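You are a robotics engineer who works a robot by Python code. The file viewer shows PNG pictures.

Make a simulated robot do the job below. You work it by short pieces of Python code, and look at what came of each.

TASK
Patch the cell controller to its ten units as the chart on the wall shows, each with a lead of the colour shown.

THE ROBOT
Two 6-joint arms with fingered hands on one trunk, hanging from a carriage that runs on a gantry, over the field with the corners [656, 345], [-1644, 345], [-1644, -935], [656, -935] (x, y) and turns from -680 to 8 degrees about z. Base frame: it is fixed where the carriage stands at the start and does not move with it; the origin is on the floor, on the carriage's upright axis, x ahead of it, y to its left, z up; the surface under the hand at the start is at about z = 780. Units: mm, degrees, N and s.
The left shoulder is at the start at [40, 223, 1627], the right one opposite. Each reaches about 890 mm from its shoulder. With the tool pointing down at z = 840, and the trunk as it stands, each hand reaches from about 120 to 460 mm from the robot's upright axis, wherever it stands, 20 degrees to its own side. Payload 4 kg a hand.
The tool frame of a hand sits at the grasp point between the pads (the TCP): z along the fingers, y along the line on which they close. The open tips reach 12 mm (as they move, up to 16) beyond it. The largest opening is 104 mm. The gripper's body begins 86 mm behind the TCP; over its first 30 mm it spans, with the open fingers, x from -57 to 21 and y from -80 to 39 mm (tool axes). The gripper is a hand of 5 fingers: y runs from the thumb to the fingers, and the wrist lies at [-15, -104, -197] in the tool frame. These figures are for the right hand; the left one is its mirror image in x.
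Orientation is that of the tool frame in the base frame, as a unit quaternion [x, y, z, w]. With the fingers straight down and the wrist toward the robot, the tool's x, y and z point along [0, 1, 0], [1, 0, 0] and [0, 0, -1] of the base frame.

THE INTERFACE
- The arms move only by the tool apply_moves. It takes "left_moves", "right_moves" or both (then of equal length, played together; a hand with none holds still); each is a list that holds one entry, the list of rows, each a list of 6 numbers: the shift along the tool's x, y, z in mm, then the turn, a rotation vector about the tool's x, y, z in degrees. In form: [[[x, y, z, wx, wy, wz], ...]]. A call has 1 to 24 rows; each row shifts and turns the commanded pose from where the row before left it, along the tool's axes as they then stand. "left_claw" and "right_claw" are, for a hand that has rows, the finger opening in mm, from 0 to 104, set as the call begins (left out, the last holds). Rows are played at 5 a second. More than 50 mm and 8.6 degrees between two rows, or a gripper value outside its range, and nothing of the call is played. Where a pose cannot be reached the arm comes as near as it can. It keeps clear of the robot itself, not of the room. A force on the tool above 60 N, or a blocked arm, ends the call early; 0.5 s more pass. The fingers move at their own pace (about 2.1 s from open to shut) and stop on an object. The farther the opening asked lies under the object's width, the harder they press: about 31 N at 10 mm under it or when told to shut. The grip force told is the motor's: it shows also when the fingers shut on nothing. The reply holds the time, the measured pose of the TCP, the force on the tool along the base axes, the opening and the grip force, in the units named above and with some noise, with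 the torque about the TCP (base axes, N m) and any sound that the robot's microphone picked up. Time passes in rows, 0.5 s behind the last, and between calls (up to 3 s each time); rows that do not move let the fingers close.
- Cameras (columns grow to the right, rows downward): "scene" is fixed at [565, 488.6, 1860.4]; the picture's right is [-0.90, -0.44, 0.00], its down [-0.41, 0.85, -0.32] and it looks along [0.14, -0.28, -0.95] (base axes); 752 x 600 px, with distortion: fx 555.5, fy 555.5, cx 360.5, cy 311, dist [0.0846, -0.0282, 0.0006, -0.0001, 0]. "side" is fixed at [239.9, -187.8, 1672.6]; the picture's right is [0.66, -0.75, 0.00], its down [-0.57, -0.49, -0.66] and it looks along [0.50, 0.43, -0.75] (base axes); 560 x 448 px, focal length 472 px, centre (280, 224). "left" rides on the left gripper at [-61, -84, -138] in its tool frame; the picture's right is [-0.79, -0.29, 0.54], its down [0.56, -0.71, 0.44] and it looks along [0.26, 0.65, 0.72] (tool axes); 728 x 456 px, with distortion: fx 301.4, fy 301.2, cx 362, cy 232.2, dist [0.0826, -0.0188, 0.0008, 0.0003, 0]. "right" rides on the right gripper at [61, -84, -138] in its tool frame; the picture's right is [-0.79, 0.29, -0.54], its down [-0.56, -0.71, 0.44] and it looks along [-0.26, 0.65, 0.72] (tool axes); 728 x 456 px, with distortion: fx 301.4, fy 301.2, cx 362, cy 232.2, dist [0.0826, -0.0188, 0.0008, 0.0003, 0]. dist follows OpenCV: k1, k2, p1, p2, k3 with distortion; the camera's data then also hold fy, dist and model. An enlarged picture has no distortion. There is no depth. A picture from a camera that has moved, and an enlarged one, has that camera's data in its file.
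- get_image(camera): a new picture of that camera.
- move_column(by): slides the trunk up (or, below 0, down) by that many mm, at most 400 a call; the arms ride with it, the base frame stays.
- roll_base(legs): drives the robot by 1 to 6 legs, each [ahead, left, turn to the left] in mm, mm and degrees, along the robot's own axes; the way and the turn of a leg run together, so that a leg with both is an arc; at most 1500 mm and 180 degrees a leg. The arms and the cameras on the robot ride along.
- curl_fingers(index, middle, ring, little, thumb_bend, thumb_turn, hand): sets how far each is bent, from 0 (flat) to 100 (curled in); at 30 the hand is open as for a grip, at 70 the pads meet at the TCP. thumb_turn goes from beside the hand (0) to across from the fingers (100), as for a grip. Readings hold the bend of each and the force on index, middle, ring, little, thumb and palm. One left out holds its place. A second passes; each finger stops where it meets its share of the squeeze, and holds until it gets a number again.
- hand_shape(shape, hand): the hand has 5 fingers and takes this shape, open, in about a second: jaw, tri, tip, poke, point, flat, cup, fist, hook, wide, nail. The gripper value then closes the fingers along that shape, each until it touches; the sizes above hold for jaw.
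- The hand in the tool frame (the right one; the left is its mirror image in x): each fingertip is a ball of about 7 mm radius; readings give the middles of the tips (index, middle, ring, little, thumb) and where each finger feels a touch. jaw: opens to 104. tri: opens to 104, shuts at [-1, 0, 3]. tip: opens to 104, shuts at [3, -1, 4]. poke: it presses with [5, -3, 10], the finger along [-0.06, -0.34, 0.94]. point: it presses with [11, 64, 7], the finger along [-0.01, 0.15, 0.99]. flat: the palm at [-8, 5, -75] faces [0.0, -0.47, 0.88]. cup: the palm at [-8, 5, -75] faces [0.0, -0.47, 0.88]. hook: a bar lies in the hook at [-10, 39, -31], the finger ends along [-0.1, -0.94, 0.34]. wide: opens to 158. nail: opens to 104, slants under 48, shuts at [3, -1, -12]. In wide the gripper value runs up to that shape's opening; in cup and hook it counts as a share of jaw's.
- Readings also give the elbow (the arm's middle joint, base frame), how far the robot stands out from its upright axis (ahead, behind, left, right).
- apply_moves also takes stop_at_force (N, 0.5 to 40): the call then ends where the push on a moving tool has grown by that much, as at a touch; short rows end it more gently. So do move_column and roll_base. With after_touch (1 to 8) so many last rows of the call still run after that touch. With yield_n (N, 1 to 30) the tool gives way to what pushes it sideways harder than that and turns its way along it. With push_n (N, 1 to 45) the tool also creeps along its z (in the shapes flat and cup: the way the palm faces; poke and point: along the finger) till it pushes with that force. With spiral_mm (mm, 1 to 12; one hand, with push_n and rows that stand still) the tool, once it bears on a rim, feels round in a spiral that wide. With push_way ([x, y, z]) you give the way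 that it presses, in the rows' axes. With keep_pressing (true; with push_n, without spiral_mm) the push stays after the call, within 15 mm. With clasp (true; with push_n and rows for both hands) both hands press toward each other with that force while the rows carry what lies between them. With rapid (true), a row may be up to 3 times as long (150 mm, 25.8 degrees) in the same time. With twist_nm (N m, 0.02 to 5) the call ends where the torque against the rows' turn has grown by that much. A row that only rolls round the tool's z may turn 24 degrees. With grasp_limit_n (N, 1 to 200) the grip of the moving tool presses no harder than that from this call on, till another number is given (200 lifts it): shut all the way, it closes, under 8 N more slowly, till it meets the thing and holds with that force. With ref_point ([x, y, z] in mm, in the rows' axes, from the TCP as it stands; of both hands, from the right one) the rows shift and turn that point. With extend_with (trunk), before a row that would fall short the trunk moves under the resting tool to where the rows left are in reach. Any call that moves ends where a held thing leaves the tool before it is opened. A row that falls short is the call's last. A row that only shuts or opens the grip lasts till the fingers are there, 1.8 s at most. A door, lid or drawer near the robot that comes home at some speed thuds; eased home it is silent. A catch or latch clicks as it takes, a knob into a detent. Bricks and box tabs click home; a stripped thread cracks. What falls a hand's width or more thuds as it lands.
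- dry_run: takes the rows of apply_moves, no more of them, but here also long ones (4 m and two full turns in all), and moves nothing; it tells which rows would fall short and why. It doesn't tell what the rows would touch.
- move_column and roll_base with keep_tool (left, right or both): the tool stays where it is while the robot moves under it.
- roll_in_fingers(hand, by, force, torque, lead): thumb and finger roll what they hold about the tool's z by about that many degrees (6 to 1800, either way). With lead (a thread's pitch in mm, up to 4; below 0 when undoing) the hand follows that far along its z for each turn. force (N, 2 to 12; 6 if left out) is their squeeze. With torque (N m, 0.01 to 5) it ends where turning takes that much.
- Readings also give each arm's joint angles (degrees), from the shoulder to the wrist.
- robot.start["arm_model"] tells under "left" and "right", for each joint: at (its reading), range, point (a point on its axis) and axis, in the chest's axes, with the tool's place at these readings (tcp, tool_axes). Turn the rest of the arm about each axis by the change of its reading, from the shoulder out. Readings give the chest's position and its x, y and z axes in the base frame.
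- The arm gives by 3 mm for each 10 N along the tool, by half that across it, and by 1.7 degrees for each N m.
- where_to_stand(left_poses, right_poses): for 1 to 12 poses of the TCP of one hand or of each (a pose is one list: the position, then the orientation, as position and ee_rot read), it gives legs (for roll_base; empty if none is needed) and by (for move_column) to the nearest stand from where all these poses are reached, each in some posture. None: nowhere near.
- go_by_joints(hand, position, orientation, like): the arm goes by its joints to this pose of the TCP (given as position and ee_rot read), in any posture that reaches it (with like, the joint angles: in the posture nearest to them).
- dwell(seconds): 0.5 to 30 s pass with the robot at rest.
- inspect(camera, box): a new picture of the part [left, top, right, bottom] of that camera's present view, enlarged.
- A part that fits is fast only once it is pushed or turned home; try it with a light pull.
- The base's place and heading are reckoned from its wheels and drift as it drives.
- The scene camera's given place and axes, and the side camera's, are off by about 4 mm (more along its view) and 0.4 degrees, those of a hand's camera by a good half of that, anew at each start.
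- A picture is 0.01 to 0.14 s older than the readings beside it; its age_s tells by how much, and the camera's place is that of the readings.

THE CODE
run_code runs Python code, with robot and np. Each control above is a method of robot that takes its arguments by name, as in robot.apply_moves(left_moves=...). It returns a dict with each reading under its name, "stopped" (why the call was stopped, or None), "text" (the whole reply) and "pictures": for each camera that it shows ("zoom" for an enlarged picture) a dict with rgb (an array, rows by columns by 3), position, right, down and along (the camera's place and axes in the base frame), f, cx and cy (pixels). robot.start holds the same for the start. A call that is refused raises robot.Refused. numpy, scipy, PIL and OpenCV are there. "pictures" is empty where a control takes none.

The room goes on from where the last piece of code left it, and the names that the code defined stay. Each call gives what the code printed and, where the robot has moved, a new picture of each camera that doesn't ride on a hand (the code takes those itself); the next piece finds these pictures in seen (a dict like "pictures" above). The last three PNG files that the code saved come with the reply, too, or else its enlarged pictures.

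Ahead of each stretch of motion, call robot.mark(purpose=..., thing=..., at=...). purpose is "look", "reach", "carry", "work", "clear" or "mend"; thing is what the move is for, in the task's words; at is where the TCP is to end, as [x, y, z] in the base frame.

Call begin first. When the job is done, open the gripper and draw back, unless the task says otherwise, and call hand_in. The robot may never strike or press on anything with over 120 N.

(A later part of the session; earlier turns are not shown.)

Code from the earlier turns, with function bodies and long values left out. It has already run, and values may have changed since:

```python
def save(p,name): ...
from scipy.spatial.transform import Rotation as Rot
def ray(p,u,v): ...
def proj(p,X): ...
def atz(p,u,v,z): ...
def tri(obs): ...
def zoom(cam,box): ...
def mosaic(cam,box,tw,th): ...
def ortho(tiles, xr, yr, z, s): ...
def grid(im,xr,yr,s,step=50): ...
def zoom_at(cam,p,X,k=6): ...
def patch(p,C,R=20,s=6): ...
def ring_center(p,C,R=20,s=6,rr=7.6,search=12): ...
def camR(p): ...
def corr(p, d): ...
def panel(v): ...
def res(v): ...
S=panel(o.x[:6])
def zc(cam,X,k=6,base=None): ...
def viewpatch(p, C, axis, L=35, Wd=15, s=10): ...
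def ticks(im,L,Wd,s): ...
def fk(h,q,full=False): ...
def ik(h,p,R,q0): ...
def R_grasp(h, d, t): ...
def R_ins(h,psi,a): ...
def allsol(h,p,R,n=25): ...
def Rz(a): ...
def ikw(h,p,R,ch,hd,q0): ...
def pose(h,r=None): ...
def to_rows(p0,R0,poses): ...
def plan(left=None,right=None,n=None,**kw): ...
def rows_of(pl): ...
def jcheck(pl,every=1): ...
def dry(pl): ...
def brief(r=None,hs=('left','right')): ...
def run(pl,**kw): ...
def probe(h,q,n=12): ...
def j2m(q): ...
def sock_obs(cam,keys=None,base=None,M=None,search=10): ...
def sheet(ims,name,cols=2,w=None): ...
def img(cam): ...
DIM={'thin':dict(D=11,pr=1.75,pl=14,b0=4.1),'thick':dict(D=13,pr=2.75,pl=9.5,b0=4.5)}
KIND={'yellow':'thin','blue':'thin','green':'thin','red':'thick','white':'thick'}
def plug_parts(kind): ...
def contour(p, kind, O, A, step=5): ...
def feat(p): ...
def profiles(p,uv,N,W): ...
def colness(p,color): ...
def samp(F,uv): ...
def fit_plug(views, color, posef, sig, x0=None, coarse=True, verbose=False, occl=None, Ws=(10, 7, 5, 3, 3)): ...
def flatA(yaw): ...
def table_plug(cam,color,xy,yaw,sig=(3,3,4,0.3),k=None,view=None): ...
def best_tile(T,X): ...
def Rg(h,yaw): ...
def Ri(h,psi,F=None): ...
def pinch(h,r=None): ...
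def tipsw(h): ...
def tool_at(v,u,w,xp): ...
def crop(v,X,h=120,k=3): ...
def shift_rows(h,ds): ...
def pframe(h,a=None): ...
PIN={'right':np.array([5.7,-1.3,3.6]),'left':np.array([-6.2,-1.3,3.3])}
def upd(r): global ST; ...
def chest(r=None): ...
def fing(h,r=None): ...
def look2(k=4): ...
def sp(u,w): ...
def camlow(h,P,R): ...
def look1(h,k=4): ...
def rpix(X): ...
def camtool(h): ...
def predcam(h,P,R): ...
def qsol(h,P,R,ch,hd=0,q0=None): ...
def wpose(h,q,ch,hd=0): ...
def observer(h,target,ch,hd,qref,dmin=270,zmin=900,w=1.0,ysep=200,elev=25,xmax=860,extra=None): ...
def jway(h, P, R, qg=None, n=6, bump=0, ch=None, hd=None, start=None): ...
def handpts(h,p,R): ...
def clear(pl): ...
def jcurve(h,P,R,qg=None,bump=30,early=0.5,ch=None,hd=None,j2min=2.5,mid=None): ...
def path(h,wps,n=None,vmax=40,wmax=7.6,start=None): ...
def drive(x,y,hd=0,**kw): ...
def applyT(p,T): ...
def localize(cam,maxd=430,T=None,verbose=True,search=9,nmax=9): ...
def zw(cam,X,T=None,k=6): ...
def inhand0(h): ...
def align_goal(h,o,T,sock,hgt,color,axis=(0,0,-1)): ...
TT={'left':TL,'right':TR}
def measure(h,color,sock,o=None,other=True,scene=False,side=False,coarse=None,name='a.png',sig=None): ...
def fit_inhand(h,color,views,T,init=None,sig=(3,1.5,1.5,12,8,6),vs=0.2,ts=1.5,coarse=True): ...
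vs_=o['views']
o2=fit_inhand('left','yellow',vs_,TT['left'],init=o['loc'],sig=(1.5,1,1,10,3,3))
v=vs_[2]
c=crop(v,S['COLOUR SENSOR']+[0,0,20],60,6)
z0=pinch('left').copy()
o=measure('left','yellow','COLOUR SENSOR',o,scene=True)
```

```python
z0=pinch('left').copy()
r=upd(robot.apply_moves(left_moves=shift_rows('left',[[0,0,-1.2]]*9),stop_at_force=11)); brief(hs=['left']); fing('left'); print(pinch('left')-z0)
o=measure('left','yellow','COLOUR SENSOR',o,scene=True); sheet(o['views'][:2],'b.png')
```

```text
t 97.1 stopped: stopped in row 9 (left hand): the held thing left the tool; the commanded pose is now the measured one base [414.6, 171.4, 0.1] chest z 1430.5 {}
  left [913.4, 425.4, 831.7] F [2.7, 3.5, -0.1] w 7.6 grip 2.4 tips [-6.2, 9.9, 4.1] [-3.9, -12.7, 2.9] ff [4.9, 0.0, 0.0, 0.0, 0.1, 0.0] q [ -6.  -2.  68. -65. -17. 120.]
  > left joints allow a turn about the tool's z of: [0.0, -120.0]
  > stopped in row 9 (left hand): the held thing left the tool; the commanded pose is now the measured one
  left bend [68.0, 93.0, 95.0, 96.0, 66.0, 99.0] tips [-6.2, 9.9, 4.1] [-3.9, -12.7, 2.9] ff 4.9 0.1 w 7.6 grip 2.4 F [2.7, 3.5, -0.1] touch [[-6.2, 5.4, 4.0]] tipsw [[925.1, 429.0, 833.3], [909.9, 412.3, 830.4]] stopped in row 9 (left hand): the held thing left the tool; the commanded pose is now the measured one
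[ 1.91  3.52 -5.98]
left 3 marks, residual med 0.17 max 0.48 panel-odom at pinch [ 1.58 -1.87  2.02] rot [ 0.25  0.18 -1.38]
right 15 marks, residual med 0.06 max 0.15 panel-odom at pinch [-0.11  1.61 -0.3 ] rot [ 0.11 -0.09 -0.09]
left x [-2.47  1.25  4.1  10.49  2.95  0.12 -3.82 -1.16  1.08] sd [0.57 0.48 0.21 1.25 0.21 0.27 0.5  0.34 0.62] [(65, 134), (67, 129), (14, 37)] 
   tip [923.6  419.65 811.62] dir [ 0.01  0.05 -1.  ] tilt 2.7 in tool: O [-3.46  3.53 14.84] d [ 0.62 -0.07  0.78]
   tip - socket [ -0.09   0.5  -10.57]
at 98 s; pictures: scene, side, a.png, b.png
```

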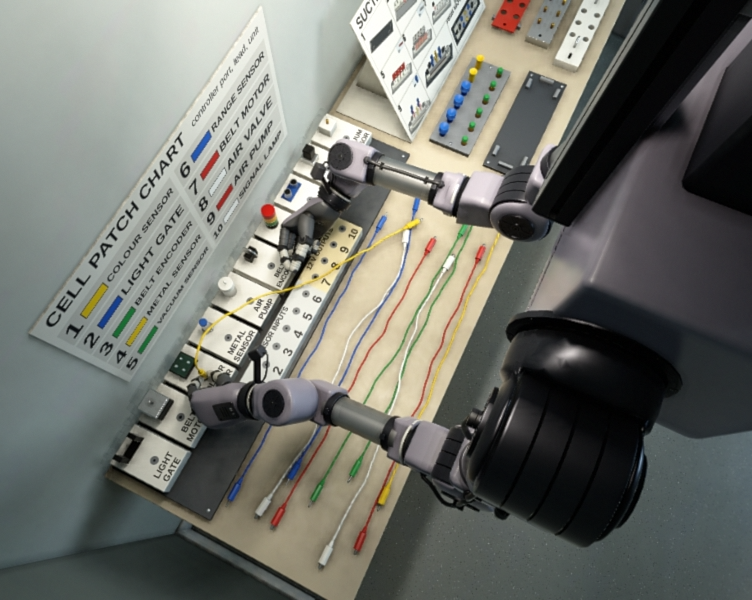

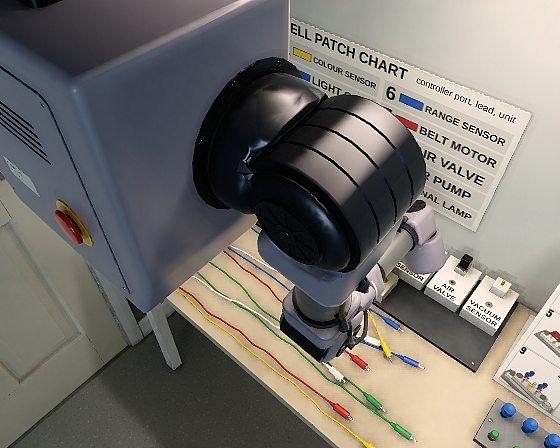

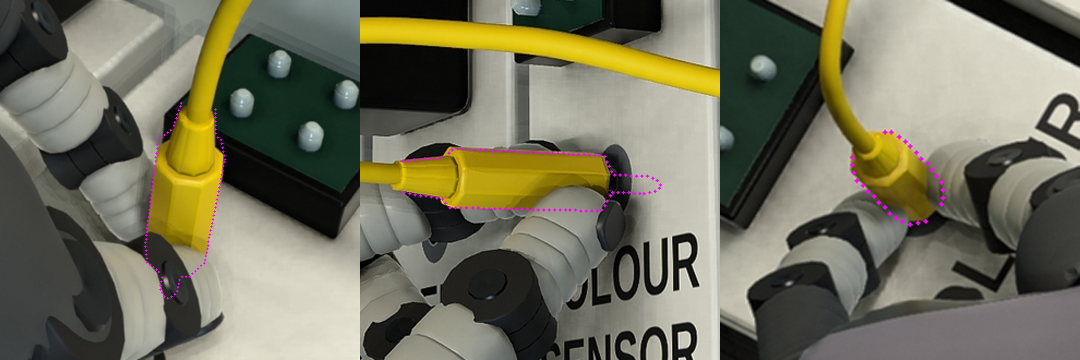

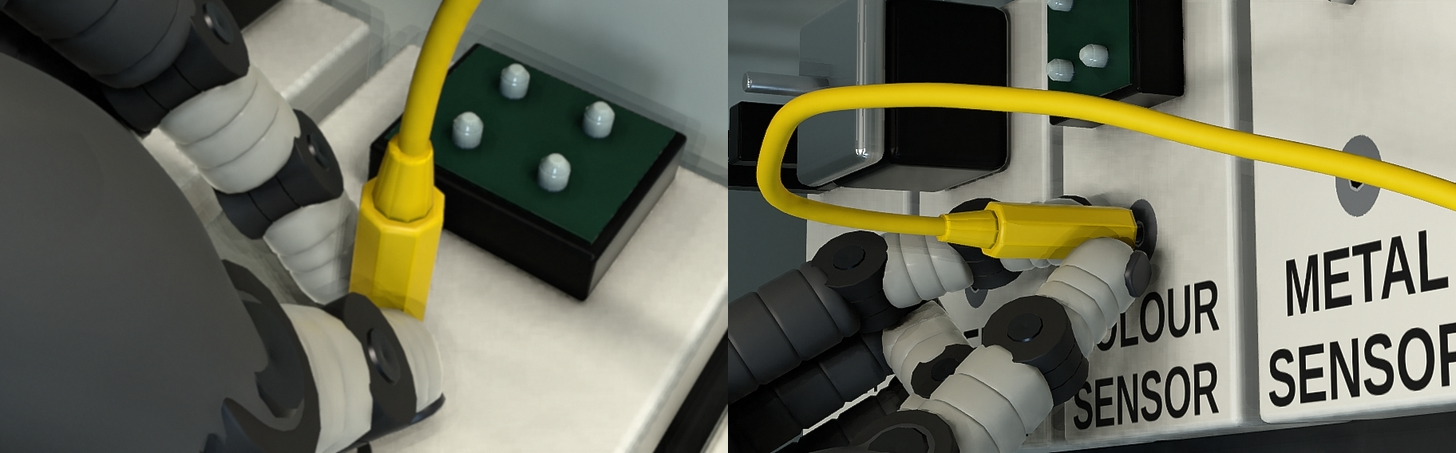

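```python
def boot_goal(h,o,up=6.0):
    # pinch point on the plug's axis, 'up' mm above the body's rear face
    p,R=pose(h); O,A=o['loc']; return p+R@(O-A[:,0]*(30+up)),R
def own_fit(h,color,init,sig=(2,2,2,12,2,2),k=4):
    p,R=pose(h); v=zc(h,p+R@(init[0]-init[1][:,0]*24),k); I=(np.eye(3),np.zeros(3))
    return fit_inhand(h,color,[v],I,init=init,sig=sig,ts=0.01)
def stand_init(h,color,sock,gap,T,roll=None):
    # expected pose of a plug standing in its socket, in the tool frame
    p,R=pose(h); Ow=T[0].T@(S[sock]+[0,0,gap]-T[1]); d=R.T@(T[0].T@np.array([0,0,-1.])); y=np.array([0,1.,0]) if roll is None else roll.copy(); y-=d*(y@d); y/=np.linalg.norm(y)
    return R.T@(Ow-p),np.stack([d,y,np.cross(d,y)],1)
r=upd(robot.curl_fingers(hand='left',index=62,thumb_bend=61.5)); fing('left')
TT['left']=(np.eye(3),np.array([1.0,-2.0,1.8]))
o=own_fit('left','yellow',stand_init('left','yellow','COLOUR SENSOR',3.4,TT['left'],o['loc'][1][:,1]),sig=(1,2,2,12,2,2))
P,R=boot_goal('left',o,7); print(P,pinch('left'))
pl=plan(left=[(P,R)],n=4); r=run(pl); fing('left'); print(pinch('left'))
p,R=pose('left'); 
o1=own_fit('left','yellow',(R.T@(o['O']-p),R.T@o['A']),sig=(1,2,2,8,2,2)); print(boot_goal('left',o1,7)[0]-pinch('left'))
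sheet(o['ov']+o1['ov']+[zw('right',S['COLOUR SENSOR']+[0,0,25],TT['right'])],'a.png',3)
```

```text
left bend [62.0, 93.0, 95.0, 96.0, 61.0, 96.0] tips [-7.5, 16.6, 3.6] [-6.9, -20.9, 4.4] ff 0.0 0.0 w 23.6 grip 0.1 F [0.2, 0.6, 1.2] touch [] tipsw [[928.2, 431.5, 835.4], [906.3, 401.4, 830.2]] 
left x [-0.73 -0.27  0.6   8.5   0.47 -2.44  0.    0.    0.  ] sd [0.75 0.58 0.4  1.32 0.44 0.64 0.01 0.01 0.01] [(73, 146)] 
   tip [921.07 420.97 810.55] dir [-0.04  0.01 -1.  ] tilt 2.5 in tool: O [-2.55  2.99 11.65] d [ 0.64 -0.13  0.76]
[923.19 420.33 861.5 ] [916.75 417.87 832.84]
  left bend [62.0, 93.0, 95.0, 96.0, 60.0, 96.0] tips [-7.5, 16.6, 3.6] [-7.3, -20.7, 3.0] ff 0.0 0.0 w 22.6 grip 0.1 F [-0.8, 0.2, -0.1] touch [] tipsw [[935.0, 434.5, 863.2], [912.7, 404.8, 859.4]] 
[923.55 420.87 860.64]
left x [-0.48  1.14 -0.63 -5.28 -0.92  0.52  0.    0.    0.  ] sd [0.86 0.56 0.53 2.42 1.33 1.33 0.01 0.01 0.01] [(29, 121)] 
   tip [922.5  420.74 810.97] dir [-0.04 -0.01 -1.  ] tilt 2.1 in tool: O [15.82 -5.64 31.05] d [ 0.63 -0.14  0.77]
[0.82 0.14 1.29]
at 100 s; pictures: scene, side
```

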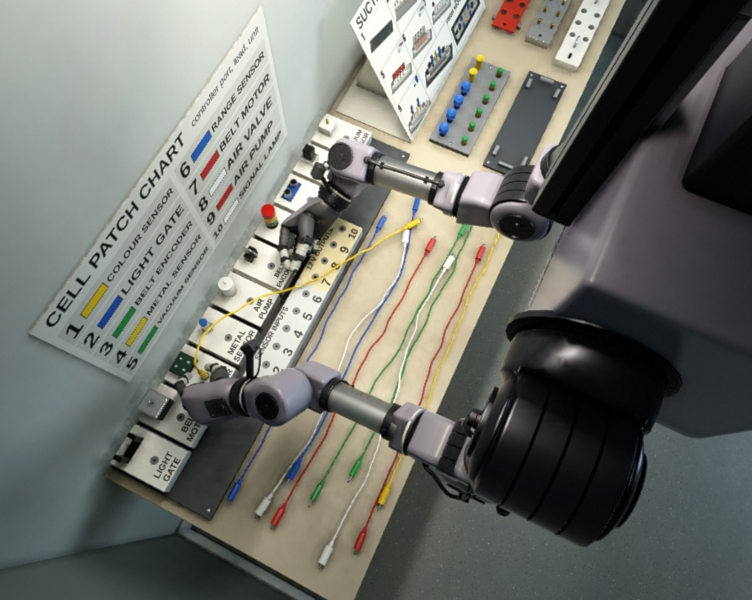

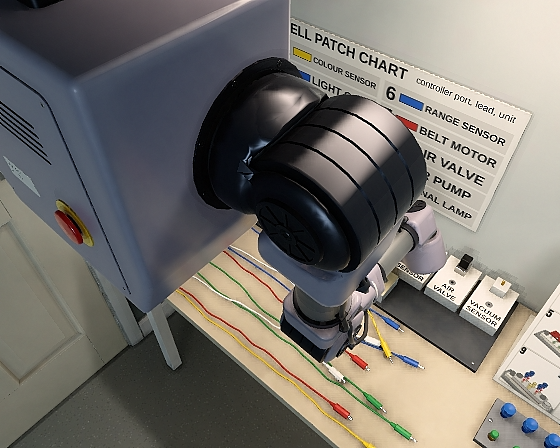

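```python
r=upd(robot.curl_fingers(hand='left',index=70.5,thumb_bend=69.5)); fing('left')
sheet([zc('left',pinch('left'),5),zw('right',S['COLOUR SENSOR']+[0,0,30],TT['right'])],'b.png')
```

```text
left bend [70.0, 93.0, 95.0, 96.0, 66.0, 98.0] tips [-6.2, 5.6, 3.0] [-5.4, -10.7, 1.5] ff 2.4 3.8 w 3.1 grip 3.2 F [0.1, -1.2, 0.8] touch [[-4.9, 2.2, 2.3], [-4.4, -5.3, 3.1]] tipsw [[927.5, 427.0, 861.3], [916.7, 414.8, 860.2]]
at 102 s; pictures: scene, side, b.png
```

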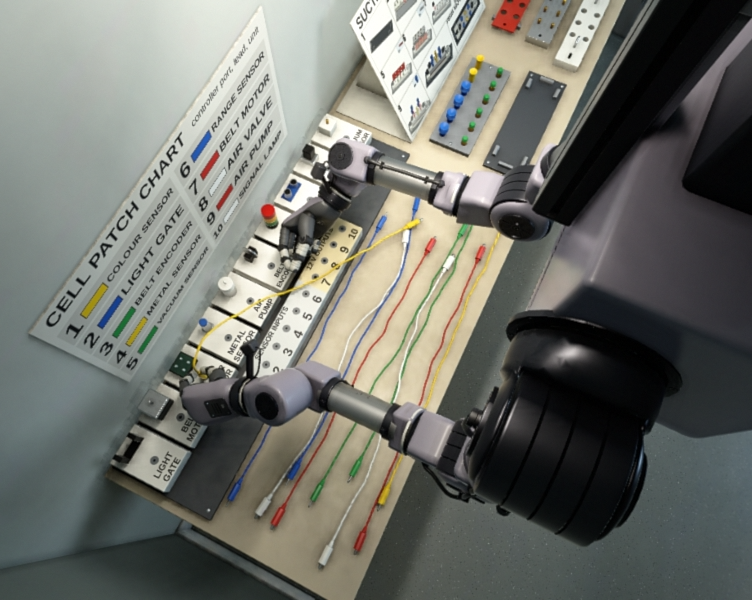

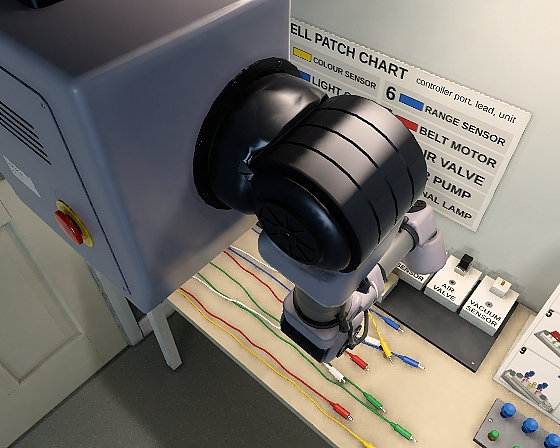

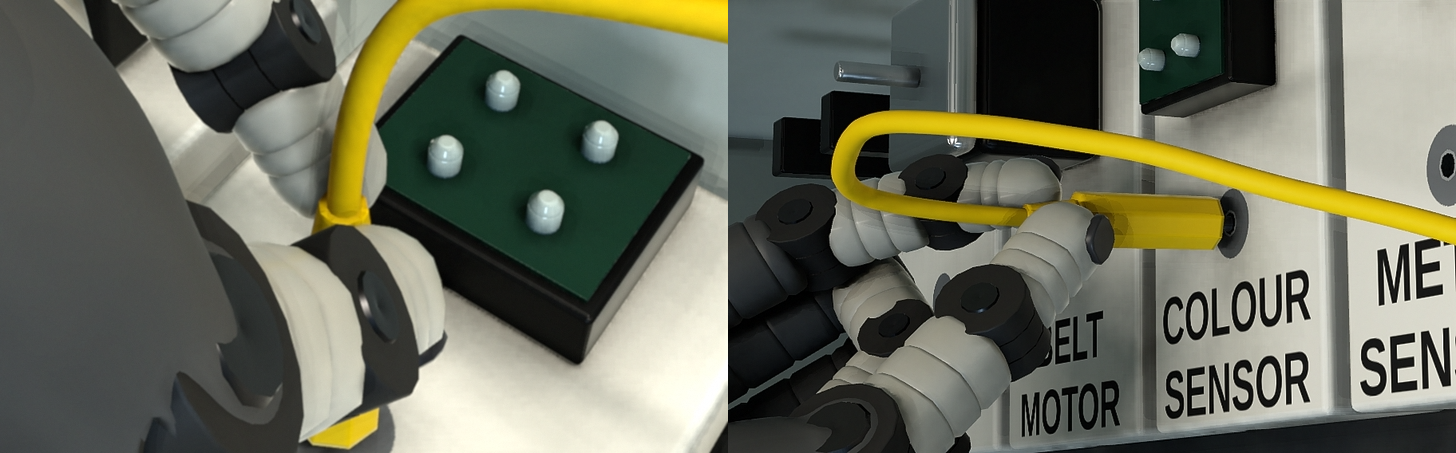

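```python
z0=pinch('left').copy()
r=upd(robot.apply_moves(left_moves=shift_rows('left',[[0,0,-1.5]]*10),stop_at_force=18)); brief(hs=['left']); fing('left'); print(pinch('left')-z0)
sheet([zc('left',pinch('left'),5),zw('right',S['COLOUR SENSOR']+[0,0,20],TT['right'])],'a.png')
```

```text
t 104.1 stopped: None base [414.5, 171.4, 0.1] chest z 1432.0 {}
  left [919.6, 423.8, 846.5] F [-0.2, -4.4, 1.9] w 4.6 grip 6.0 tips [-5.6, 10.0, 4.3] [-9.1, -10.1, 2.5] ff [4.2, 0.1, 0.0, 0.0, 7.7, 0.0] q [ -6.  -3.  72. -57. -19. 110.]
  > left joints allow a turn about the tool's z of: [10.0, -120.0]
  left bend [68.0, 93.0, 95.0, 96.0, 67.0, 96.0] tips [-5.6, 10.0, 4.3] [-9.1, -10.1, 2.5] ff 4.2 7.7 w 4.6 grip 6.0 F [-0.2, -4.4, 1.9] touch [[-5.5, 5.4, 3.0], [-6.9, -4.9, 2.2]] tipsw [[931.2, 427.7, 847.6], [920.5, 410.2, 849.0]] 
[  0.68  -2.81 -12.78]
at 104 s; pictures: scene, side, a.png
```

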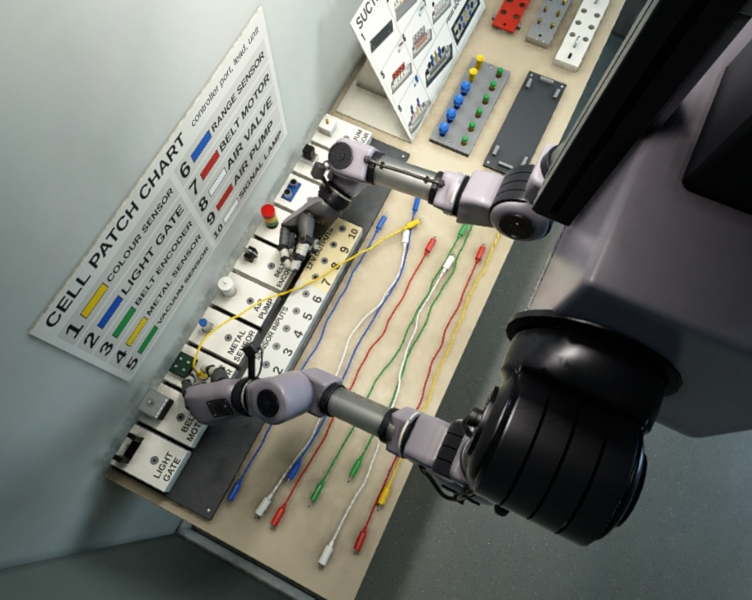

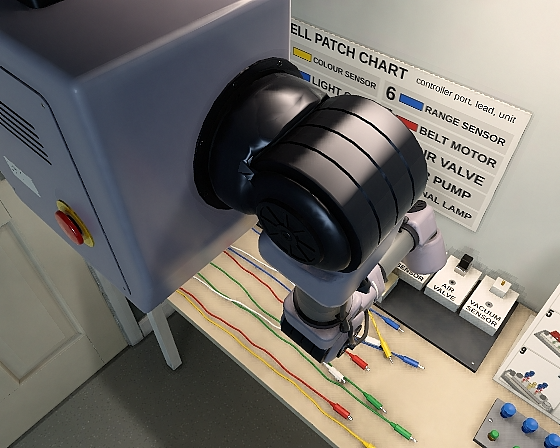

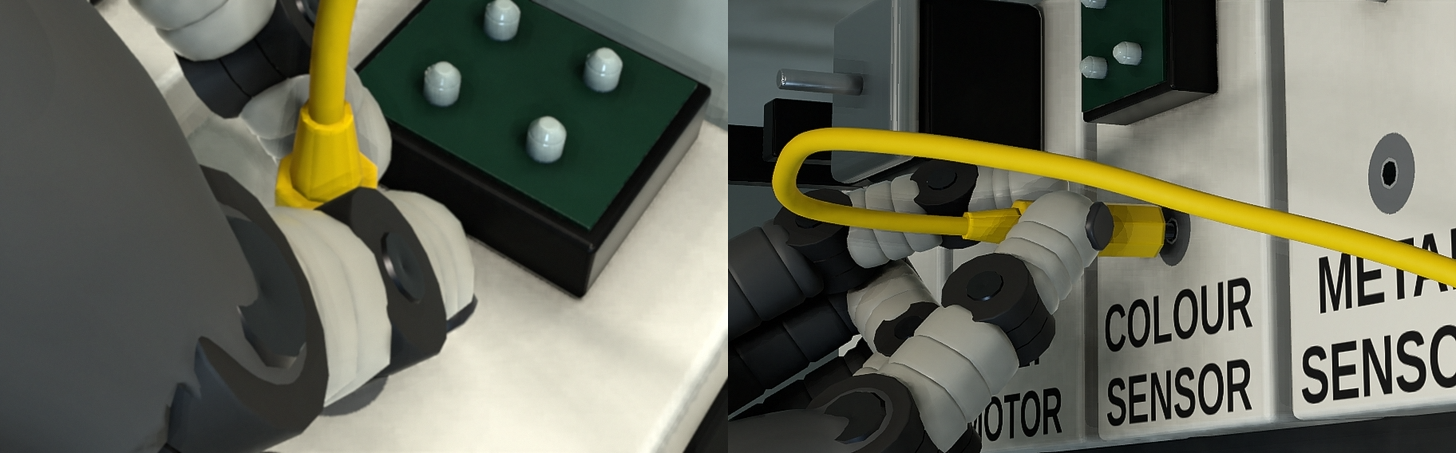

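```python
robot.mark(purpose='mend',thing='yellow lead, press its plug home in the colour sensor',at=(S['COLOUR SENSOR']+[0,0,22]).tolist())
def Ria(h,psi,a): return Ri(h,psi,pframe(h,a+1e-6))
Rn=Ria('left',38,10); Pn=np.array([923.0,420.5,846.5]); 
print(qsol('left',Pn,Rn,*chest()))
pl=plan(left=[(Pn,Rn)],n=6); dry(pl); clear(pl)
r=run(pl,left_claw=20); fing('left'); print(pinch('left'))
TT['left']=localize('left',T=TT['left']) or TT['left']
o=own_fit('left','yellow',stand_init('left','yellow','COLOUR SENSOR',3.4,TT['left']),sig=(0.7,2,2,15,1.5,1.5))
sheet(o['ov']+[zc('left',pinch('left'),4),zw('right',S['COLOUR SENSOR']+[0,0,20],TT['right'])],'b.png',3,w=520)
```

```text
[  3. -10.  75. -44. -52.  73.] j2m 1.9 err 0.0
  left 6 rows; end q [  3. -10.  75. -44. -52.  73.] margin 13 err 0.0 min|q6| 23 max step 11
  dry: every row is in reach
left fingertips at the last pose, as now bent (base frame): [[929.0, 431.0, 845.0], [900.0, 434.0, 892.0], [884.0, 441.0, 897.0], [869.0, 450.0, 901.0], [919.0, 414.0, 847.0]]
  left lowest 839 lowest over panel 839 max x 950 y 310..499
  left bend [62.0, 93.0, 95.0, 96.0, 62.0, 100.0] tips [-6.1, 16.9, 5.2] [0.2, -17.7, 4.1] ff 0.0 0.0 w 18.7 grip 0.0 F [1.1, -1.2, 0.7] touch [] tipsw [[933.4, 436.2, 843.9], [907.3, 412.7, 842.9]] 
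[922.14 421.86 845.25]
left 3 marks, residual med 0.02 max 0.02 panel-odom at pinch [ 1.94 -1.56  1.25] rot [-0.02 -0.01  0.  ]
left x [  0.17   0.74  -0.44 -19.61  -1.05  -1.     0.     0.     0.  ] sd [0.52 0.31 0.11 1.59 0.2  0.43 0.01 0.01 0.01] [(86, 114)] 
   tip [921.97 420.79 810.17] dir [ 0.   -0.03 -1.  ] tilt 1.4 in tool: O [-2.93 -2.69 24.09] d [ 0.15 -0.05  0.99]
at 106 s; pictures: scene, side, b.png
```

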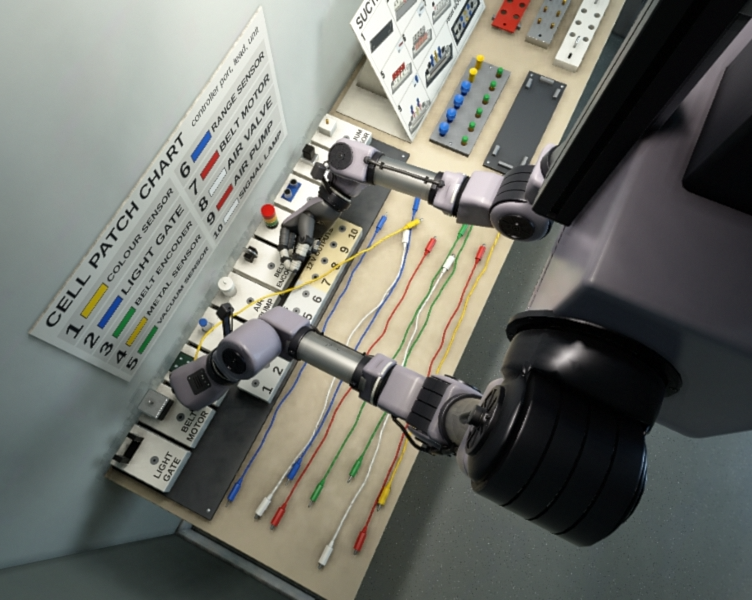

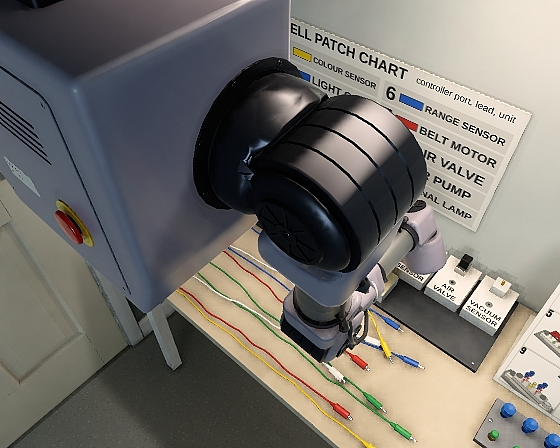

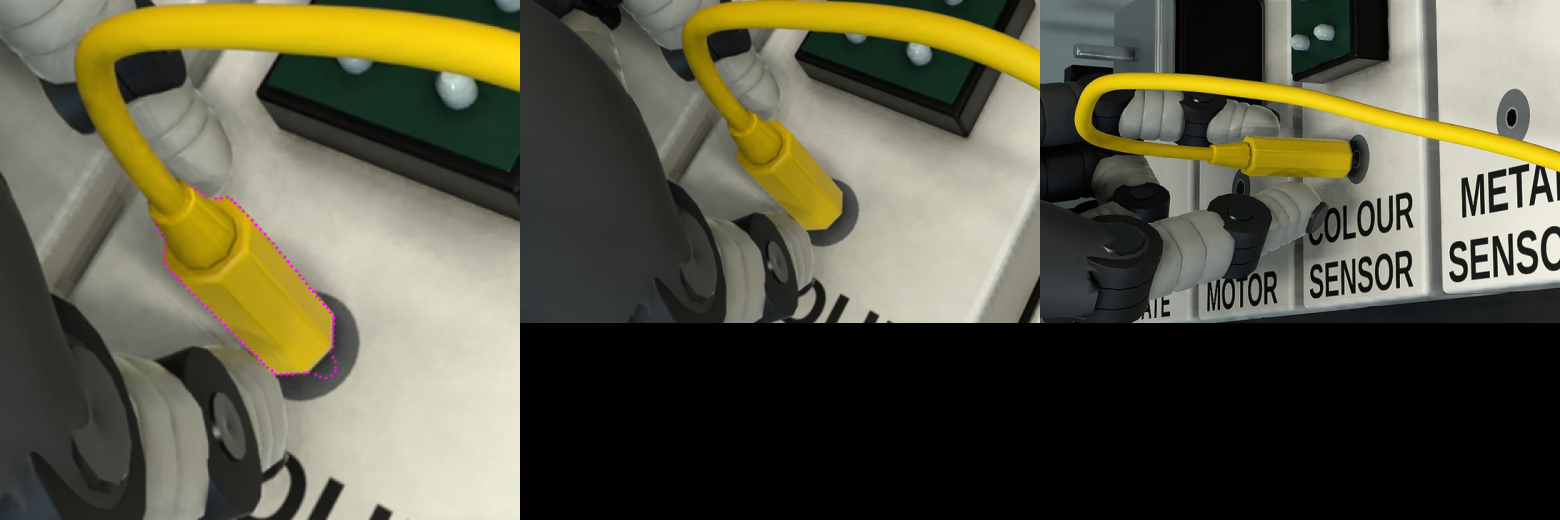

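```python
r=upd(robot.apply_moves(left_moves=[[[0]*6]*2],left_claw=7)); fing('left')
r=upd(robot.curl_fingers(hand='left',thumb_turn=95.5)); fing('left')
r=upd(robot.curl_fingers(hand='left',thumb_bend=72)); fing('left')
sheet([zc('left',pinch('left'),5),zw('right',S['COLOUR SENSOR']+[0,0,20],TT['right'])],'a.png')
```

```text
left bend [72.0, 98.0, 100.0, 100.0, 67.0, 100.0] tips [-6.3, 2.5, 2.2] [-0.2, -2.1, 0.5] ff 0.0 0.0 w 8.0 grip 8.4 F [0.2, 2.7, -0.7] touch [] tipsw [[923.1, 427.7, 846.3], [915.3, 427.9, 846.8]] 
  left bend [72.0, 100.0, 100.0, 100.0, 74.0, 100.0] tips [-6.3, 2.5, 2.2] [-2.2, -2.1, 0.1] ff 0.0 0.0 w 0.0 grip 0.2 F [-2.2, 5.2, 0.4] touch [] tipsw [[924.2, 429.7, 846.6], [917.8, 428.7, 847.8]] 
  left bend [72.0, 100.0, 100.0, 100.0, 71.0, 100.0] tips [-6.3, 2.5, 2.2] [-1.6, -4.8, 2.3] ff 0.1 0.0 w 0.0 grip 0.1 F [-2.7, 5.7, 2.6] touch [] tipsw [[924.8, 430.4, 847.9], [916.7, 427.5, 846.7]]
at 109 s; pictures: scene, side, a.png
```

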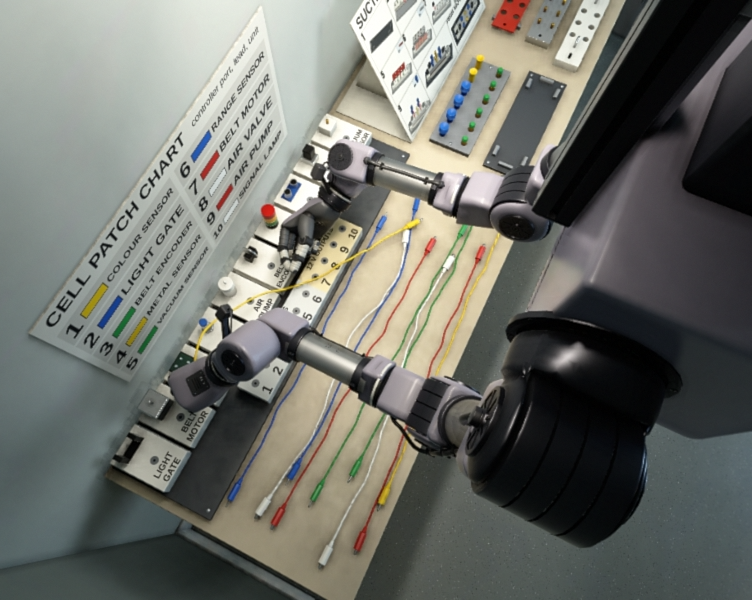

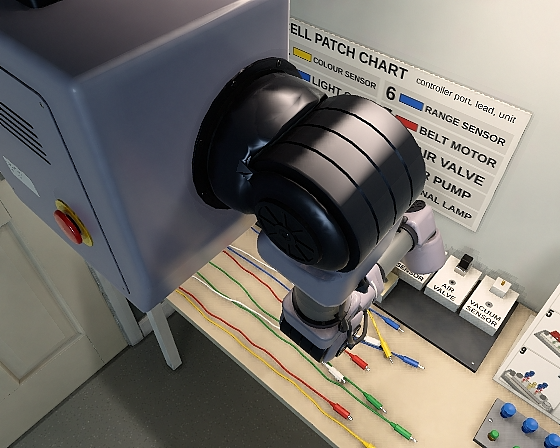

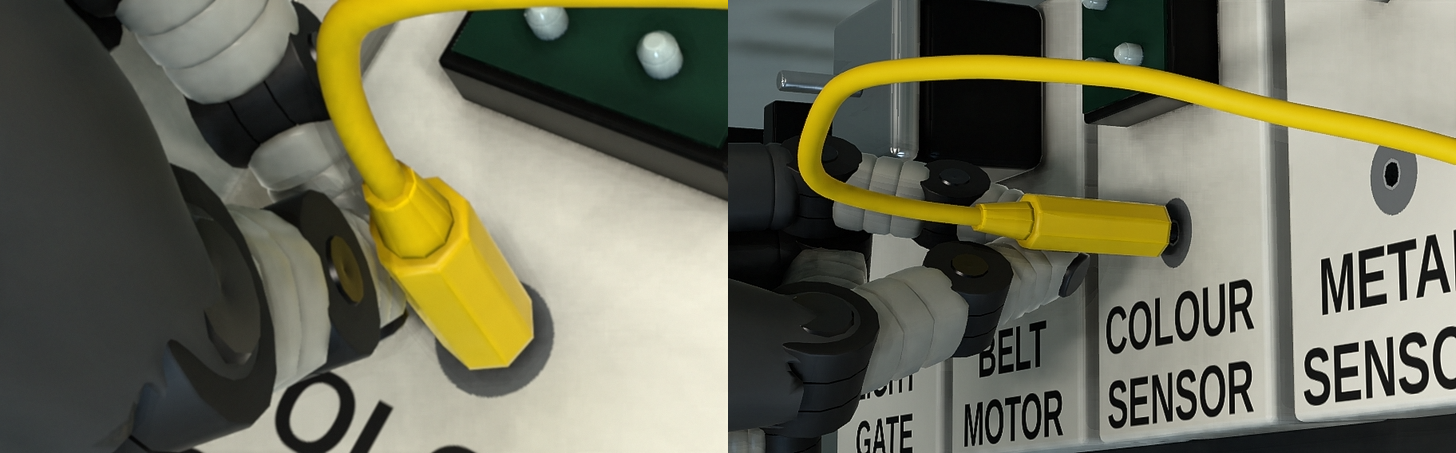

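```python
r=upd(robot.apply_moves(left_moves=shift_rows('left',[[0,0,0],[0,0,0],[0,0,4],[0,0,9],[0,0,9],[0,0,4]]),left_claw=22)); fing('left'); print(pinch('left'))
r=upd(robot.hand_shape(shape='tri',hand='left')); fing('left'); print(r['left_fingertips'])
sheet([zc('left',pinch('left'),2),zw('right',S['COLOUR SENSOR']+[0,0,40],TT['right'],3)],'b.png')
```

```text
left bend [62.0, 93.0, 95.0, 96.0, 61.0, 100.0] tips [-6.4, 17.2, 4.1] [0.0, -20.4, 3.1] ff 0.0 0.0 w 22.6 grip 0.0 F [0.5, -0.2, 0.7] touch [] tipsw [[933.5, 436.8, 871.1], [905.4, 411.0, 869.7]] 
[921.93 422.36 871.25]
  left bend [30.0, 36.0, 95.0, 96.0, 33.0, 98.0] tips [-11.1, 58.2, 2.7] [0.2, -58.5, 1.9] ff 0.0 0.1 w 100.7 grip 0.2 F [-0.6, 0.1, 0.4] touch [] tipsw [[962.5, 466.7, 875.0], [882.3, 381.3, 869.9]] 
[[-11.1, 58.2, 2.7], [10.3, 51.9, 5.5], [26.0, -7.9, -54.7], [43.0, -9.3, -62.8], [0.2, -58.5, 1.9]]
at 112 s; pictures: scene, side, b.png
```

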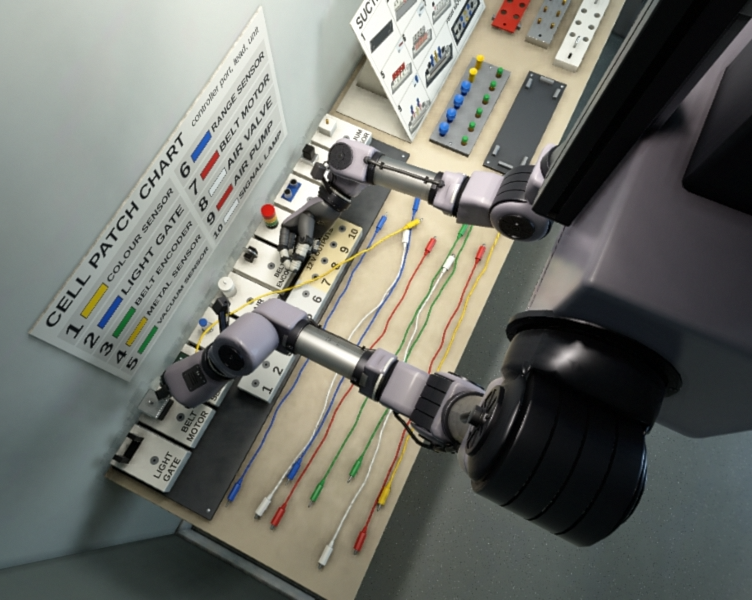

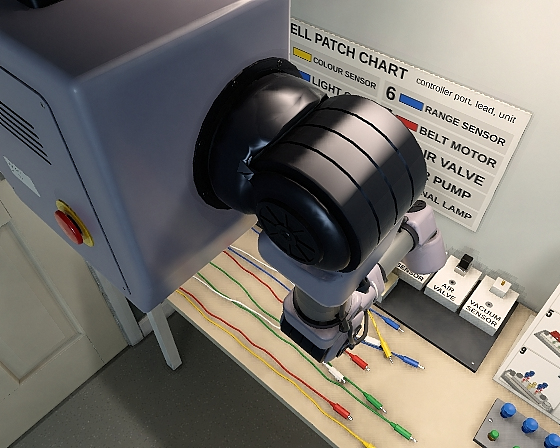

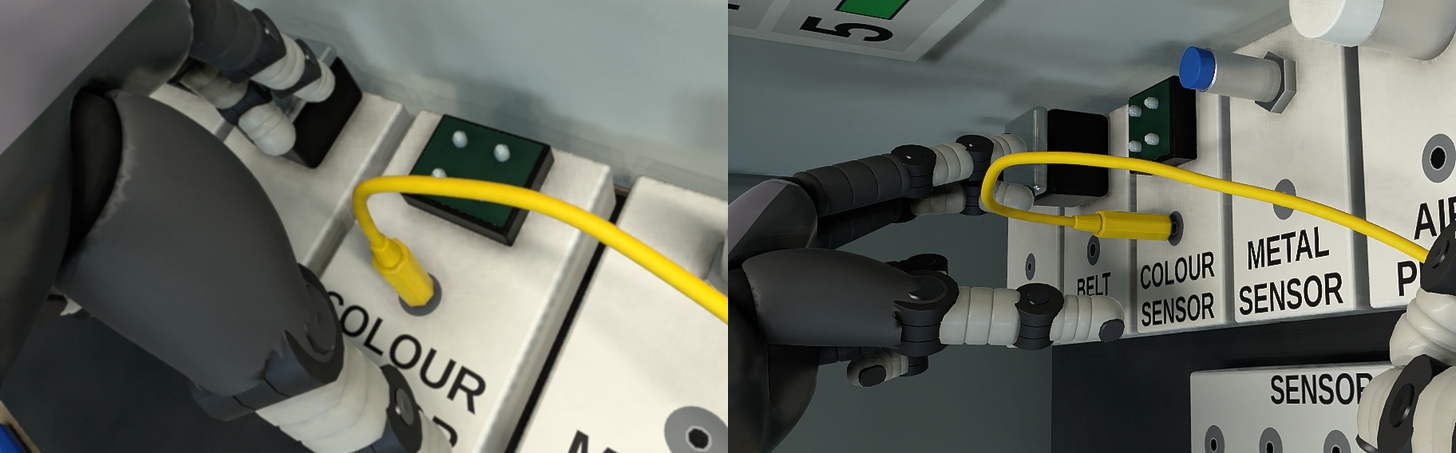

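```python
TRI={'right':np.array([-1.5,-0.3,3.5]),'left':np.array([1.5,-0.3,3.5])}
def tri_goal(h,X,R): return np.array(X,float)-R@TRI[h]+R@PIN[h]
Rn=Ria('left',38,10)
pl=plan(left=[(tri_goal('left',[922.2,420.8,868],Rn),Rn)],n=12); r=run(pl,left_claw=24); print(r['left_fingertips'])
pl=plan(left=[(tri_goal('left',[922.2,420.8,846],Rn),Rn)],n=4); r=run(pl); print(r['left_fingertips'])
TT['left']=localize('left',T=TT['left']) or TT['left']
o=own_fit('left','yellow',stand_init('left','yellow','COLOUR SENSOR',3.4,TT['left']),sig=(0.7,2,2,15,1.5,1.5))
O,A=o['loc']; print('axis at tip level',O-A[:,0]*(O[2]-3.5)/A[2,0],'height on body',(O[2]-3.5)/A[2,0])
sheet(o['ov']+[zc('left',pinch('left'),4),zw('right',S['COLOUR SENSOR']+[0,0,20],TT['right'])],'a.png',3,w=520)
```

```text
[[-7.5, 20.1, 4.0], [10.1, 18.5, 4.1], [26.2, -7.0, -55.1], [42.6, -10.4, -62.0], [-0.2, -19.7, 2.9]]
[[-7.5, 20.1, 4.0], [10.1, 18.5, 4.1], [26.2, -7.0, -55.1], [42.6, -10.4, -62.0], [-0.2, -19.7, 2.9]]
left 3 marks, residual med 0.01 max 0.03 panel-odom at pinch [ 0.47 -2.5   1.93] rot [-0.02 -0.01  0.01]
left x [  0.22   0.46   0.6  -22.48   0.77   0.39   0.     0.     0.  ] sd [0.54 0.35 0.14 1.9  0.24 0.58 0.01 0.01 0.01] [(69, 111)] 
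   tip [923.77 422.08 809.45] dir [-0.01  0.01 -1.  ] tilt 0.9 in tool: O [ 4.24  0.25 24.11] d [ 0.2  -0.03  0.98]
axis at tip level [0.15 0.87 3.5 ] height on body 21.020320672465093
at 118 s; pictures: scene, side, a.png
```

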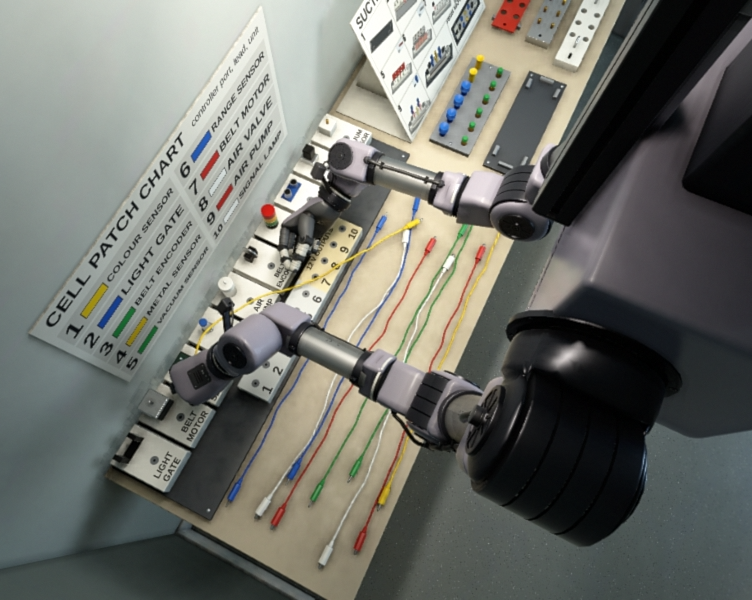

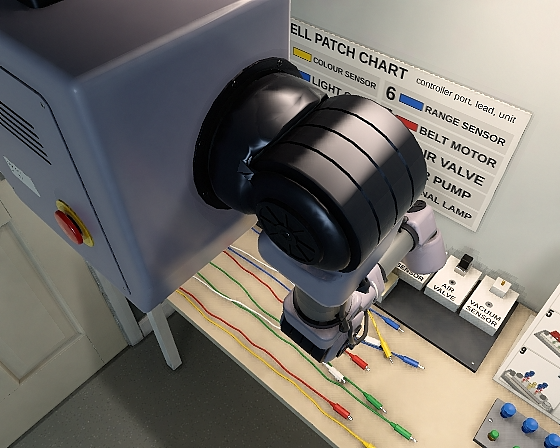

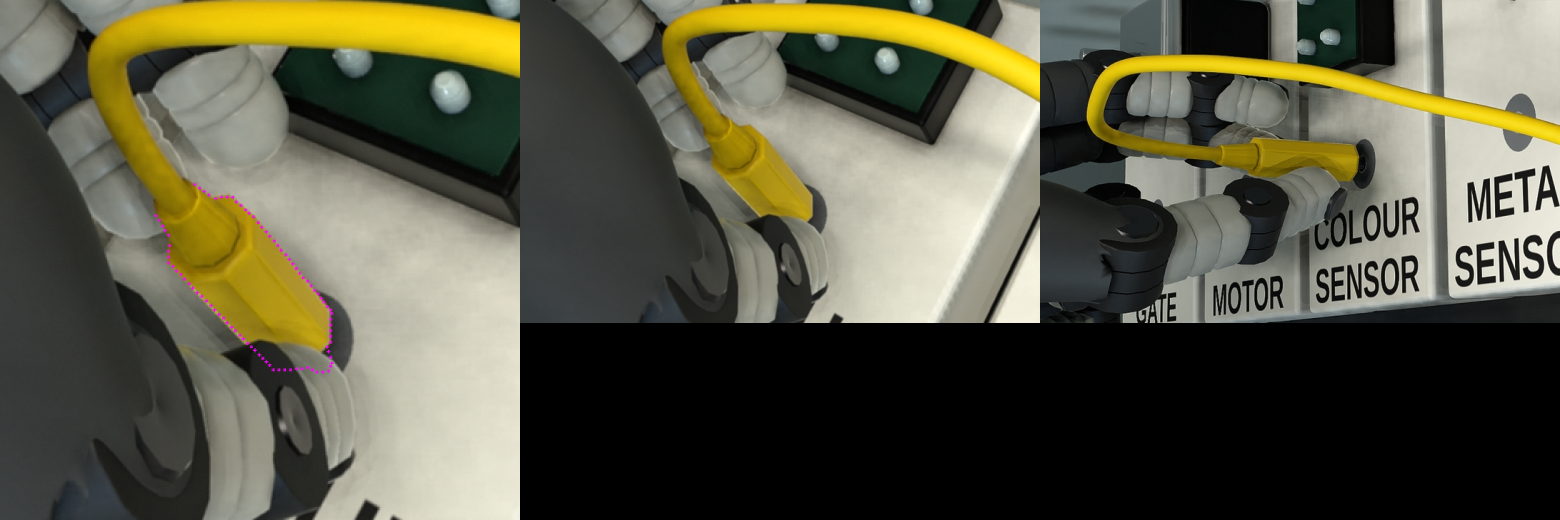

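```python
r=upd(robot.apply_moves(left_moves=[[[0]*6]*4],left_claw=0,grasp_limit_n=25)); fing('left'); print(r['left_fingertips'],r['left_finger forces'],pinch('left'))
sheet([zc('left',pinch('left'),4),zw('right',S['COLOUR SENSOR']+[0,0,20],TT['right'])],'b.png')
```

```text
left bend [69.0, 70.0, 100.0, 100.0, 68.0, 100.0] tips [-4.9, 6.6, 5.2] [0.7, -10.5, 3.2] ff 10.1 17.0 w 0.7 grip 17.7 F [0.0, -0.2, 0.0] touch [[-2.7, 5.0, 4.3], [5.7, 5.8, 7.6], [1.7, -4.9, 3.1]] tipsw [[931.7, 423.3, 843.9], [916.6, 413.3, 844.2]] 
[[-4.9, 6.6, 5.2], [9.6, 7.0, 4.1], [26.9, -6.3, -64.2], [41.5, -9.2, -69.0], [0.7, -10.5, 3.2]] [10.1, 10.7, 0.0, 0.1, 17.0, 0.0] [927.56 416.36 845.71]
at 120 s; pictures: scene, side, b.png
```

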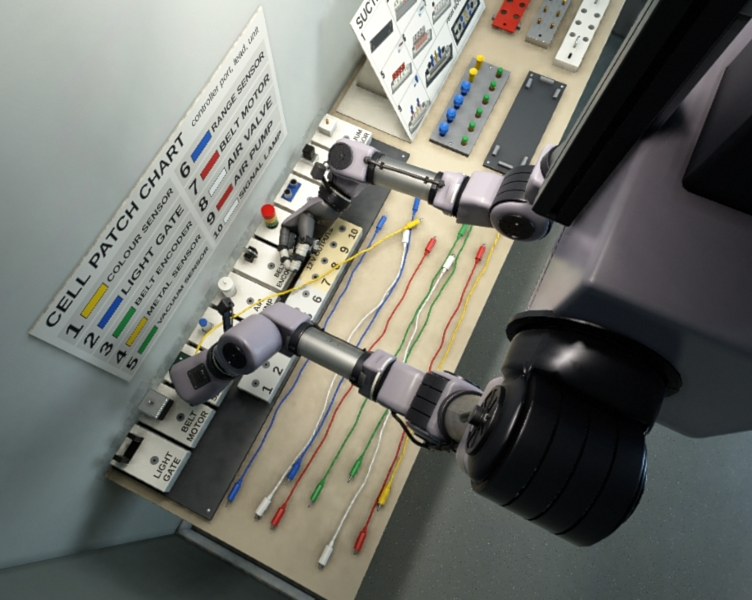

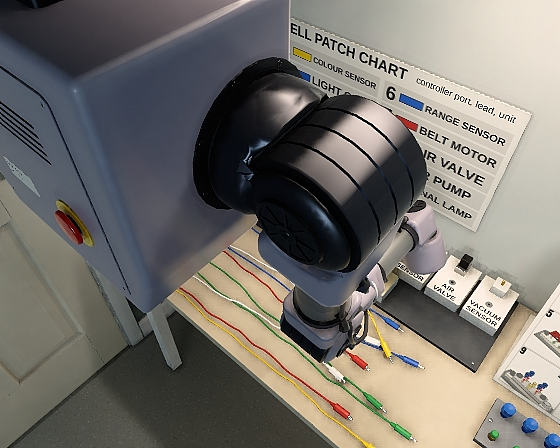

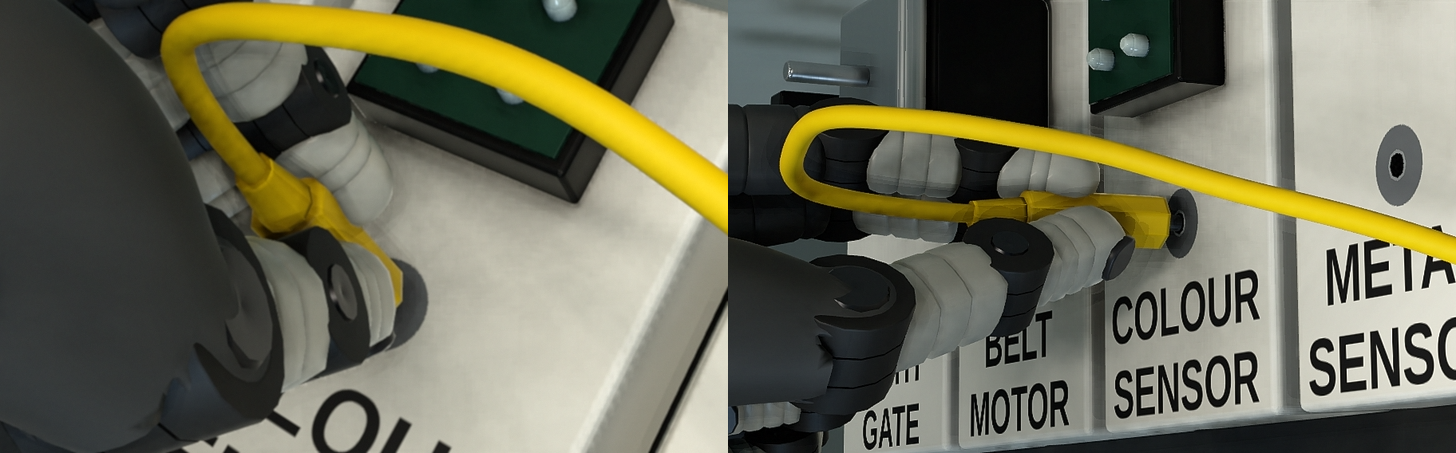

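```python
robot.mark(purpose='work',thing='yellow lead, press its plug home in the colour sensor',at=(S['COLOUR SENSOR']+[0,0,20]).tolist())
z0=pinch('left').copy()
r=upd(robot.apply_moves(left_moves=shift_rows('left',[[0,0,-1.5]]*11),stop_at_force=20)); brief(hs=['left']); fing('left'); print(pinch('left')-z0)
sheet([zc('left',pinch('left'),4),zw('right',S['COLOUR SENSOR']+[0,0,20],TT['right'])],'a.png')
```

```text
t 122.0 stopped: stopped in row 10 (left hand): the force on the tool changed by as much as was asked; the commanded pose now lies on the row's line, as far along as the tool got base [414.6, 171.5, 0.1] chest z 1431.6 {}
  left [924.9, 420.2, 846.8] F [-1.1, -0.7, 3.6] w 0.1 grip 25.2 tips [-5.7, 2.6, 2.7] [-0.9, -9.5, 2.8] ff [13.4, 19.3, 0.0, 0.0, 23.0, 0.0] q [  5. -10.  72. -45. -51.  75.]
  > left joints allow a turn about the tool's z of: [220.0, -10.0]
  > stopped in row 10 (left hand): the force on the tool changed by as much as was asked; the commanded pose now lies on the row's line, as far along as the tool got
  left bend [71.0, 70.0, 100.0, 100.0, 68.0, 100.0] tips [-5.7, 2.6, 2.7] [-0.9, -9.5, 2.8] ff 13.4 23.0 w 0.1 grip 25.2 F [-1.1, -0.7, 3.6] touch [[-3.0, 1.9, 0.8], [5.2, 4.1, 6.2], [1.7, -6.5, 3.6]] tipsw [[931.3, 418.6, 845.3], [920.3, 411.9, 843.8]] stopped in row 10 (left hand): the force on the tool changed by as much as was asked; the commanded pose now lies on the row's line, as far along as the tool got
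[ 1.9  -1.19 -1.12]
at 122 s; pictures: scene, side, a.png
```

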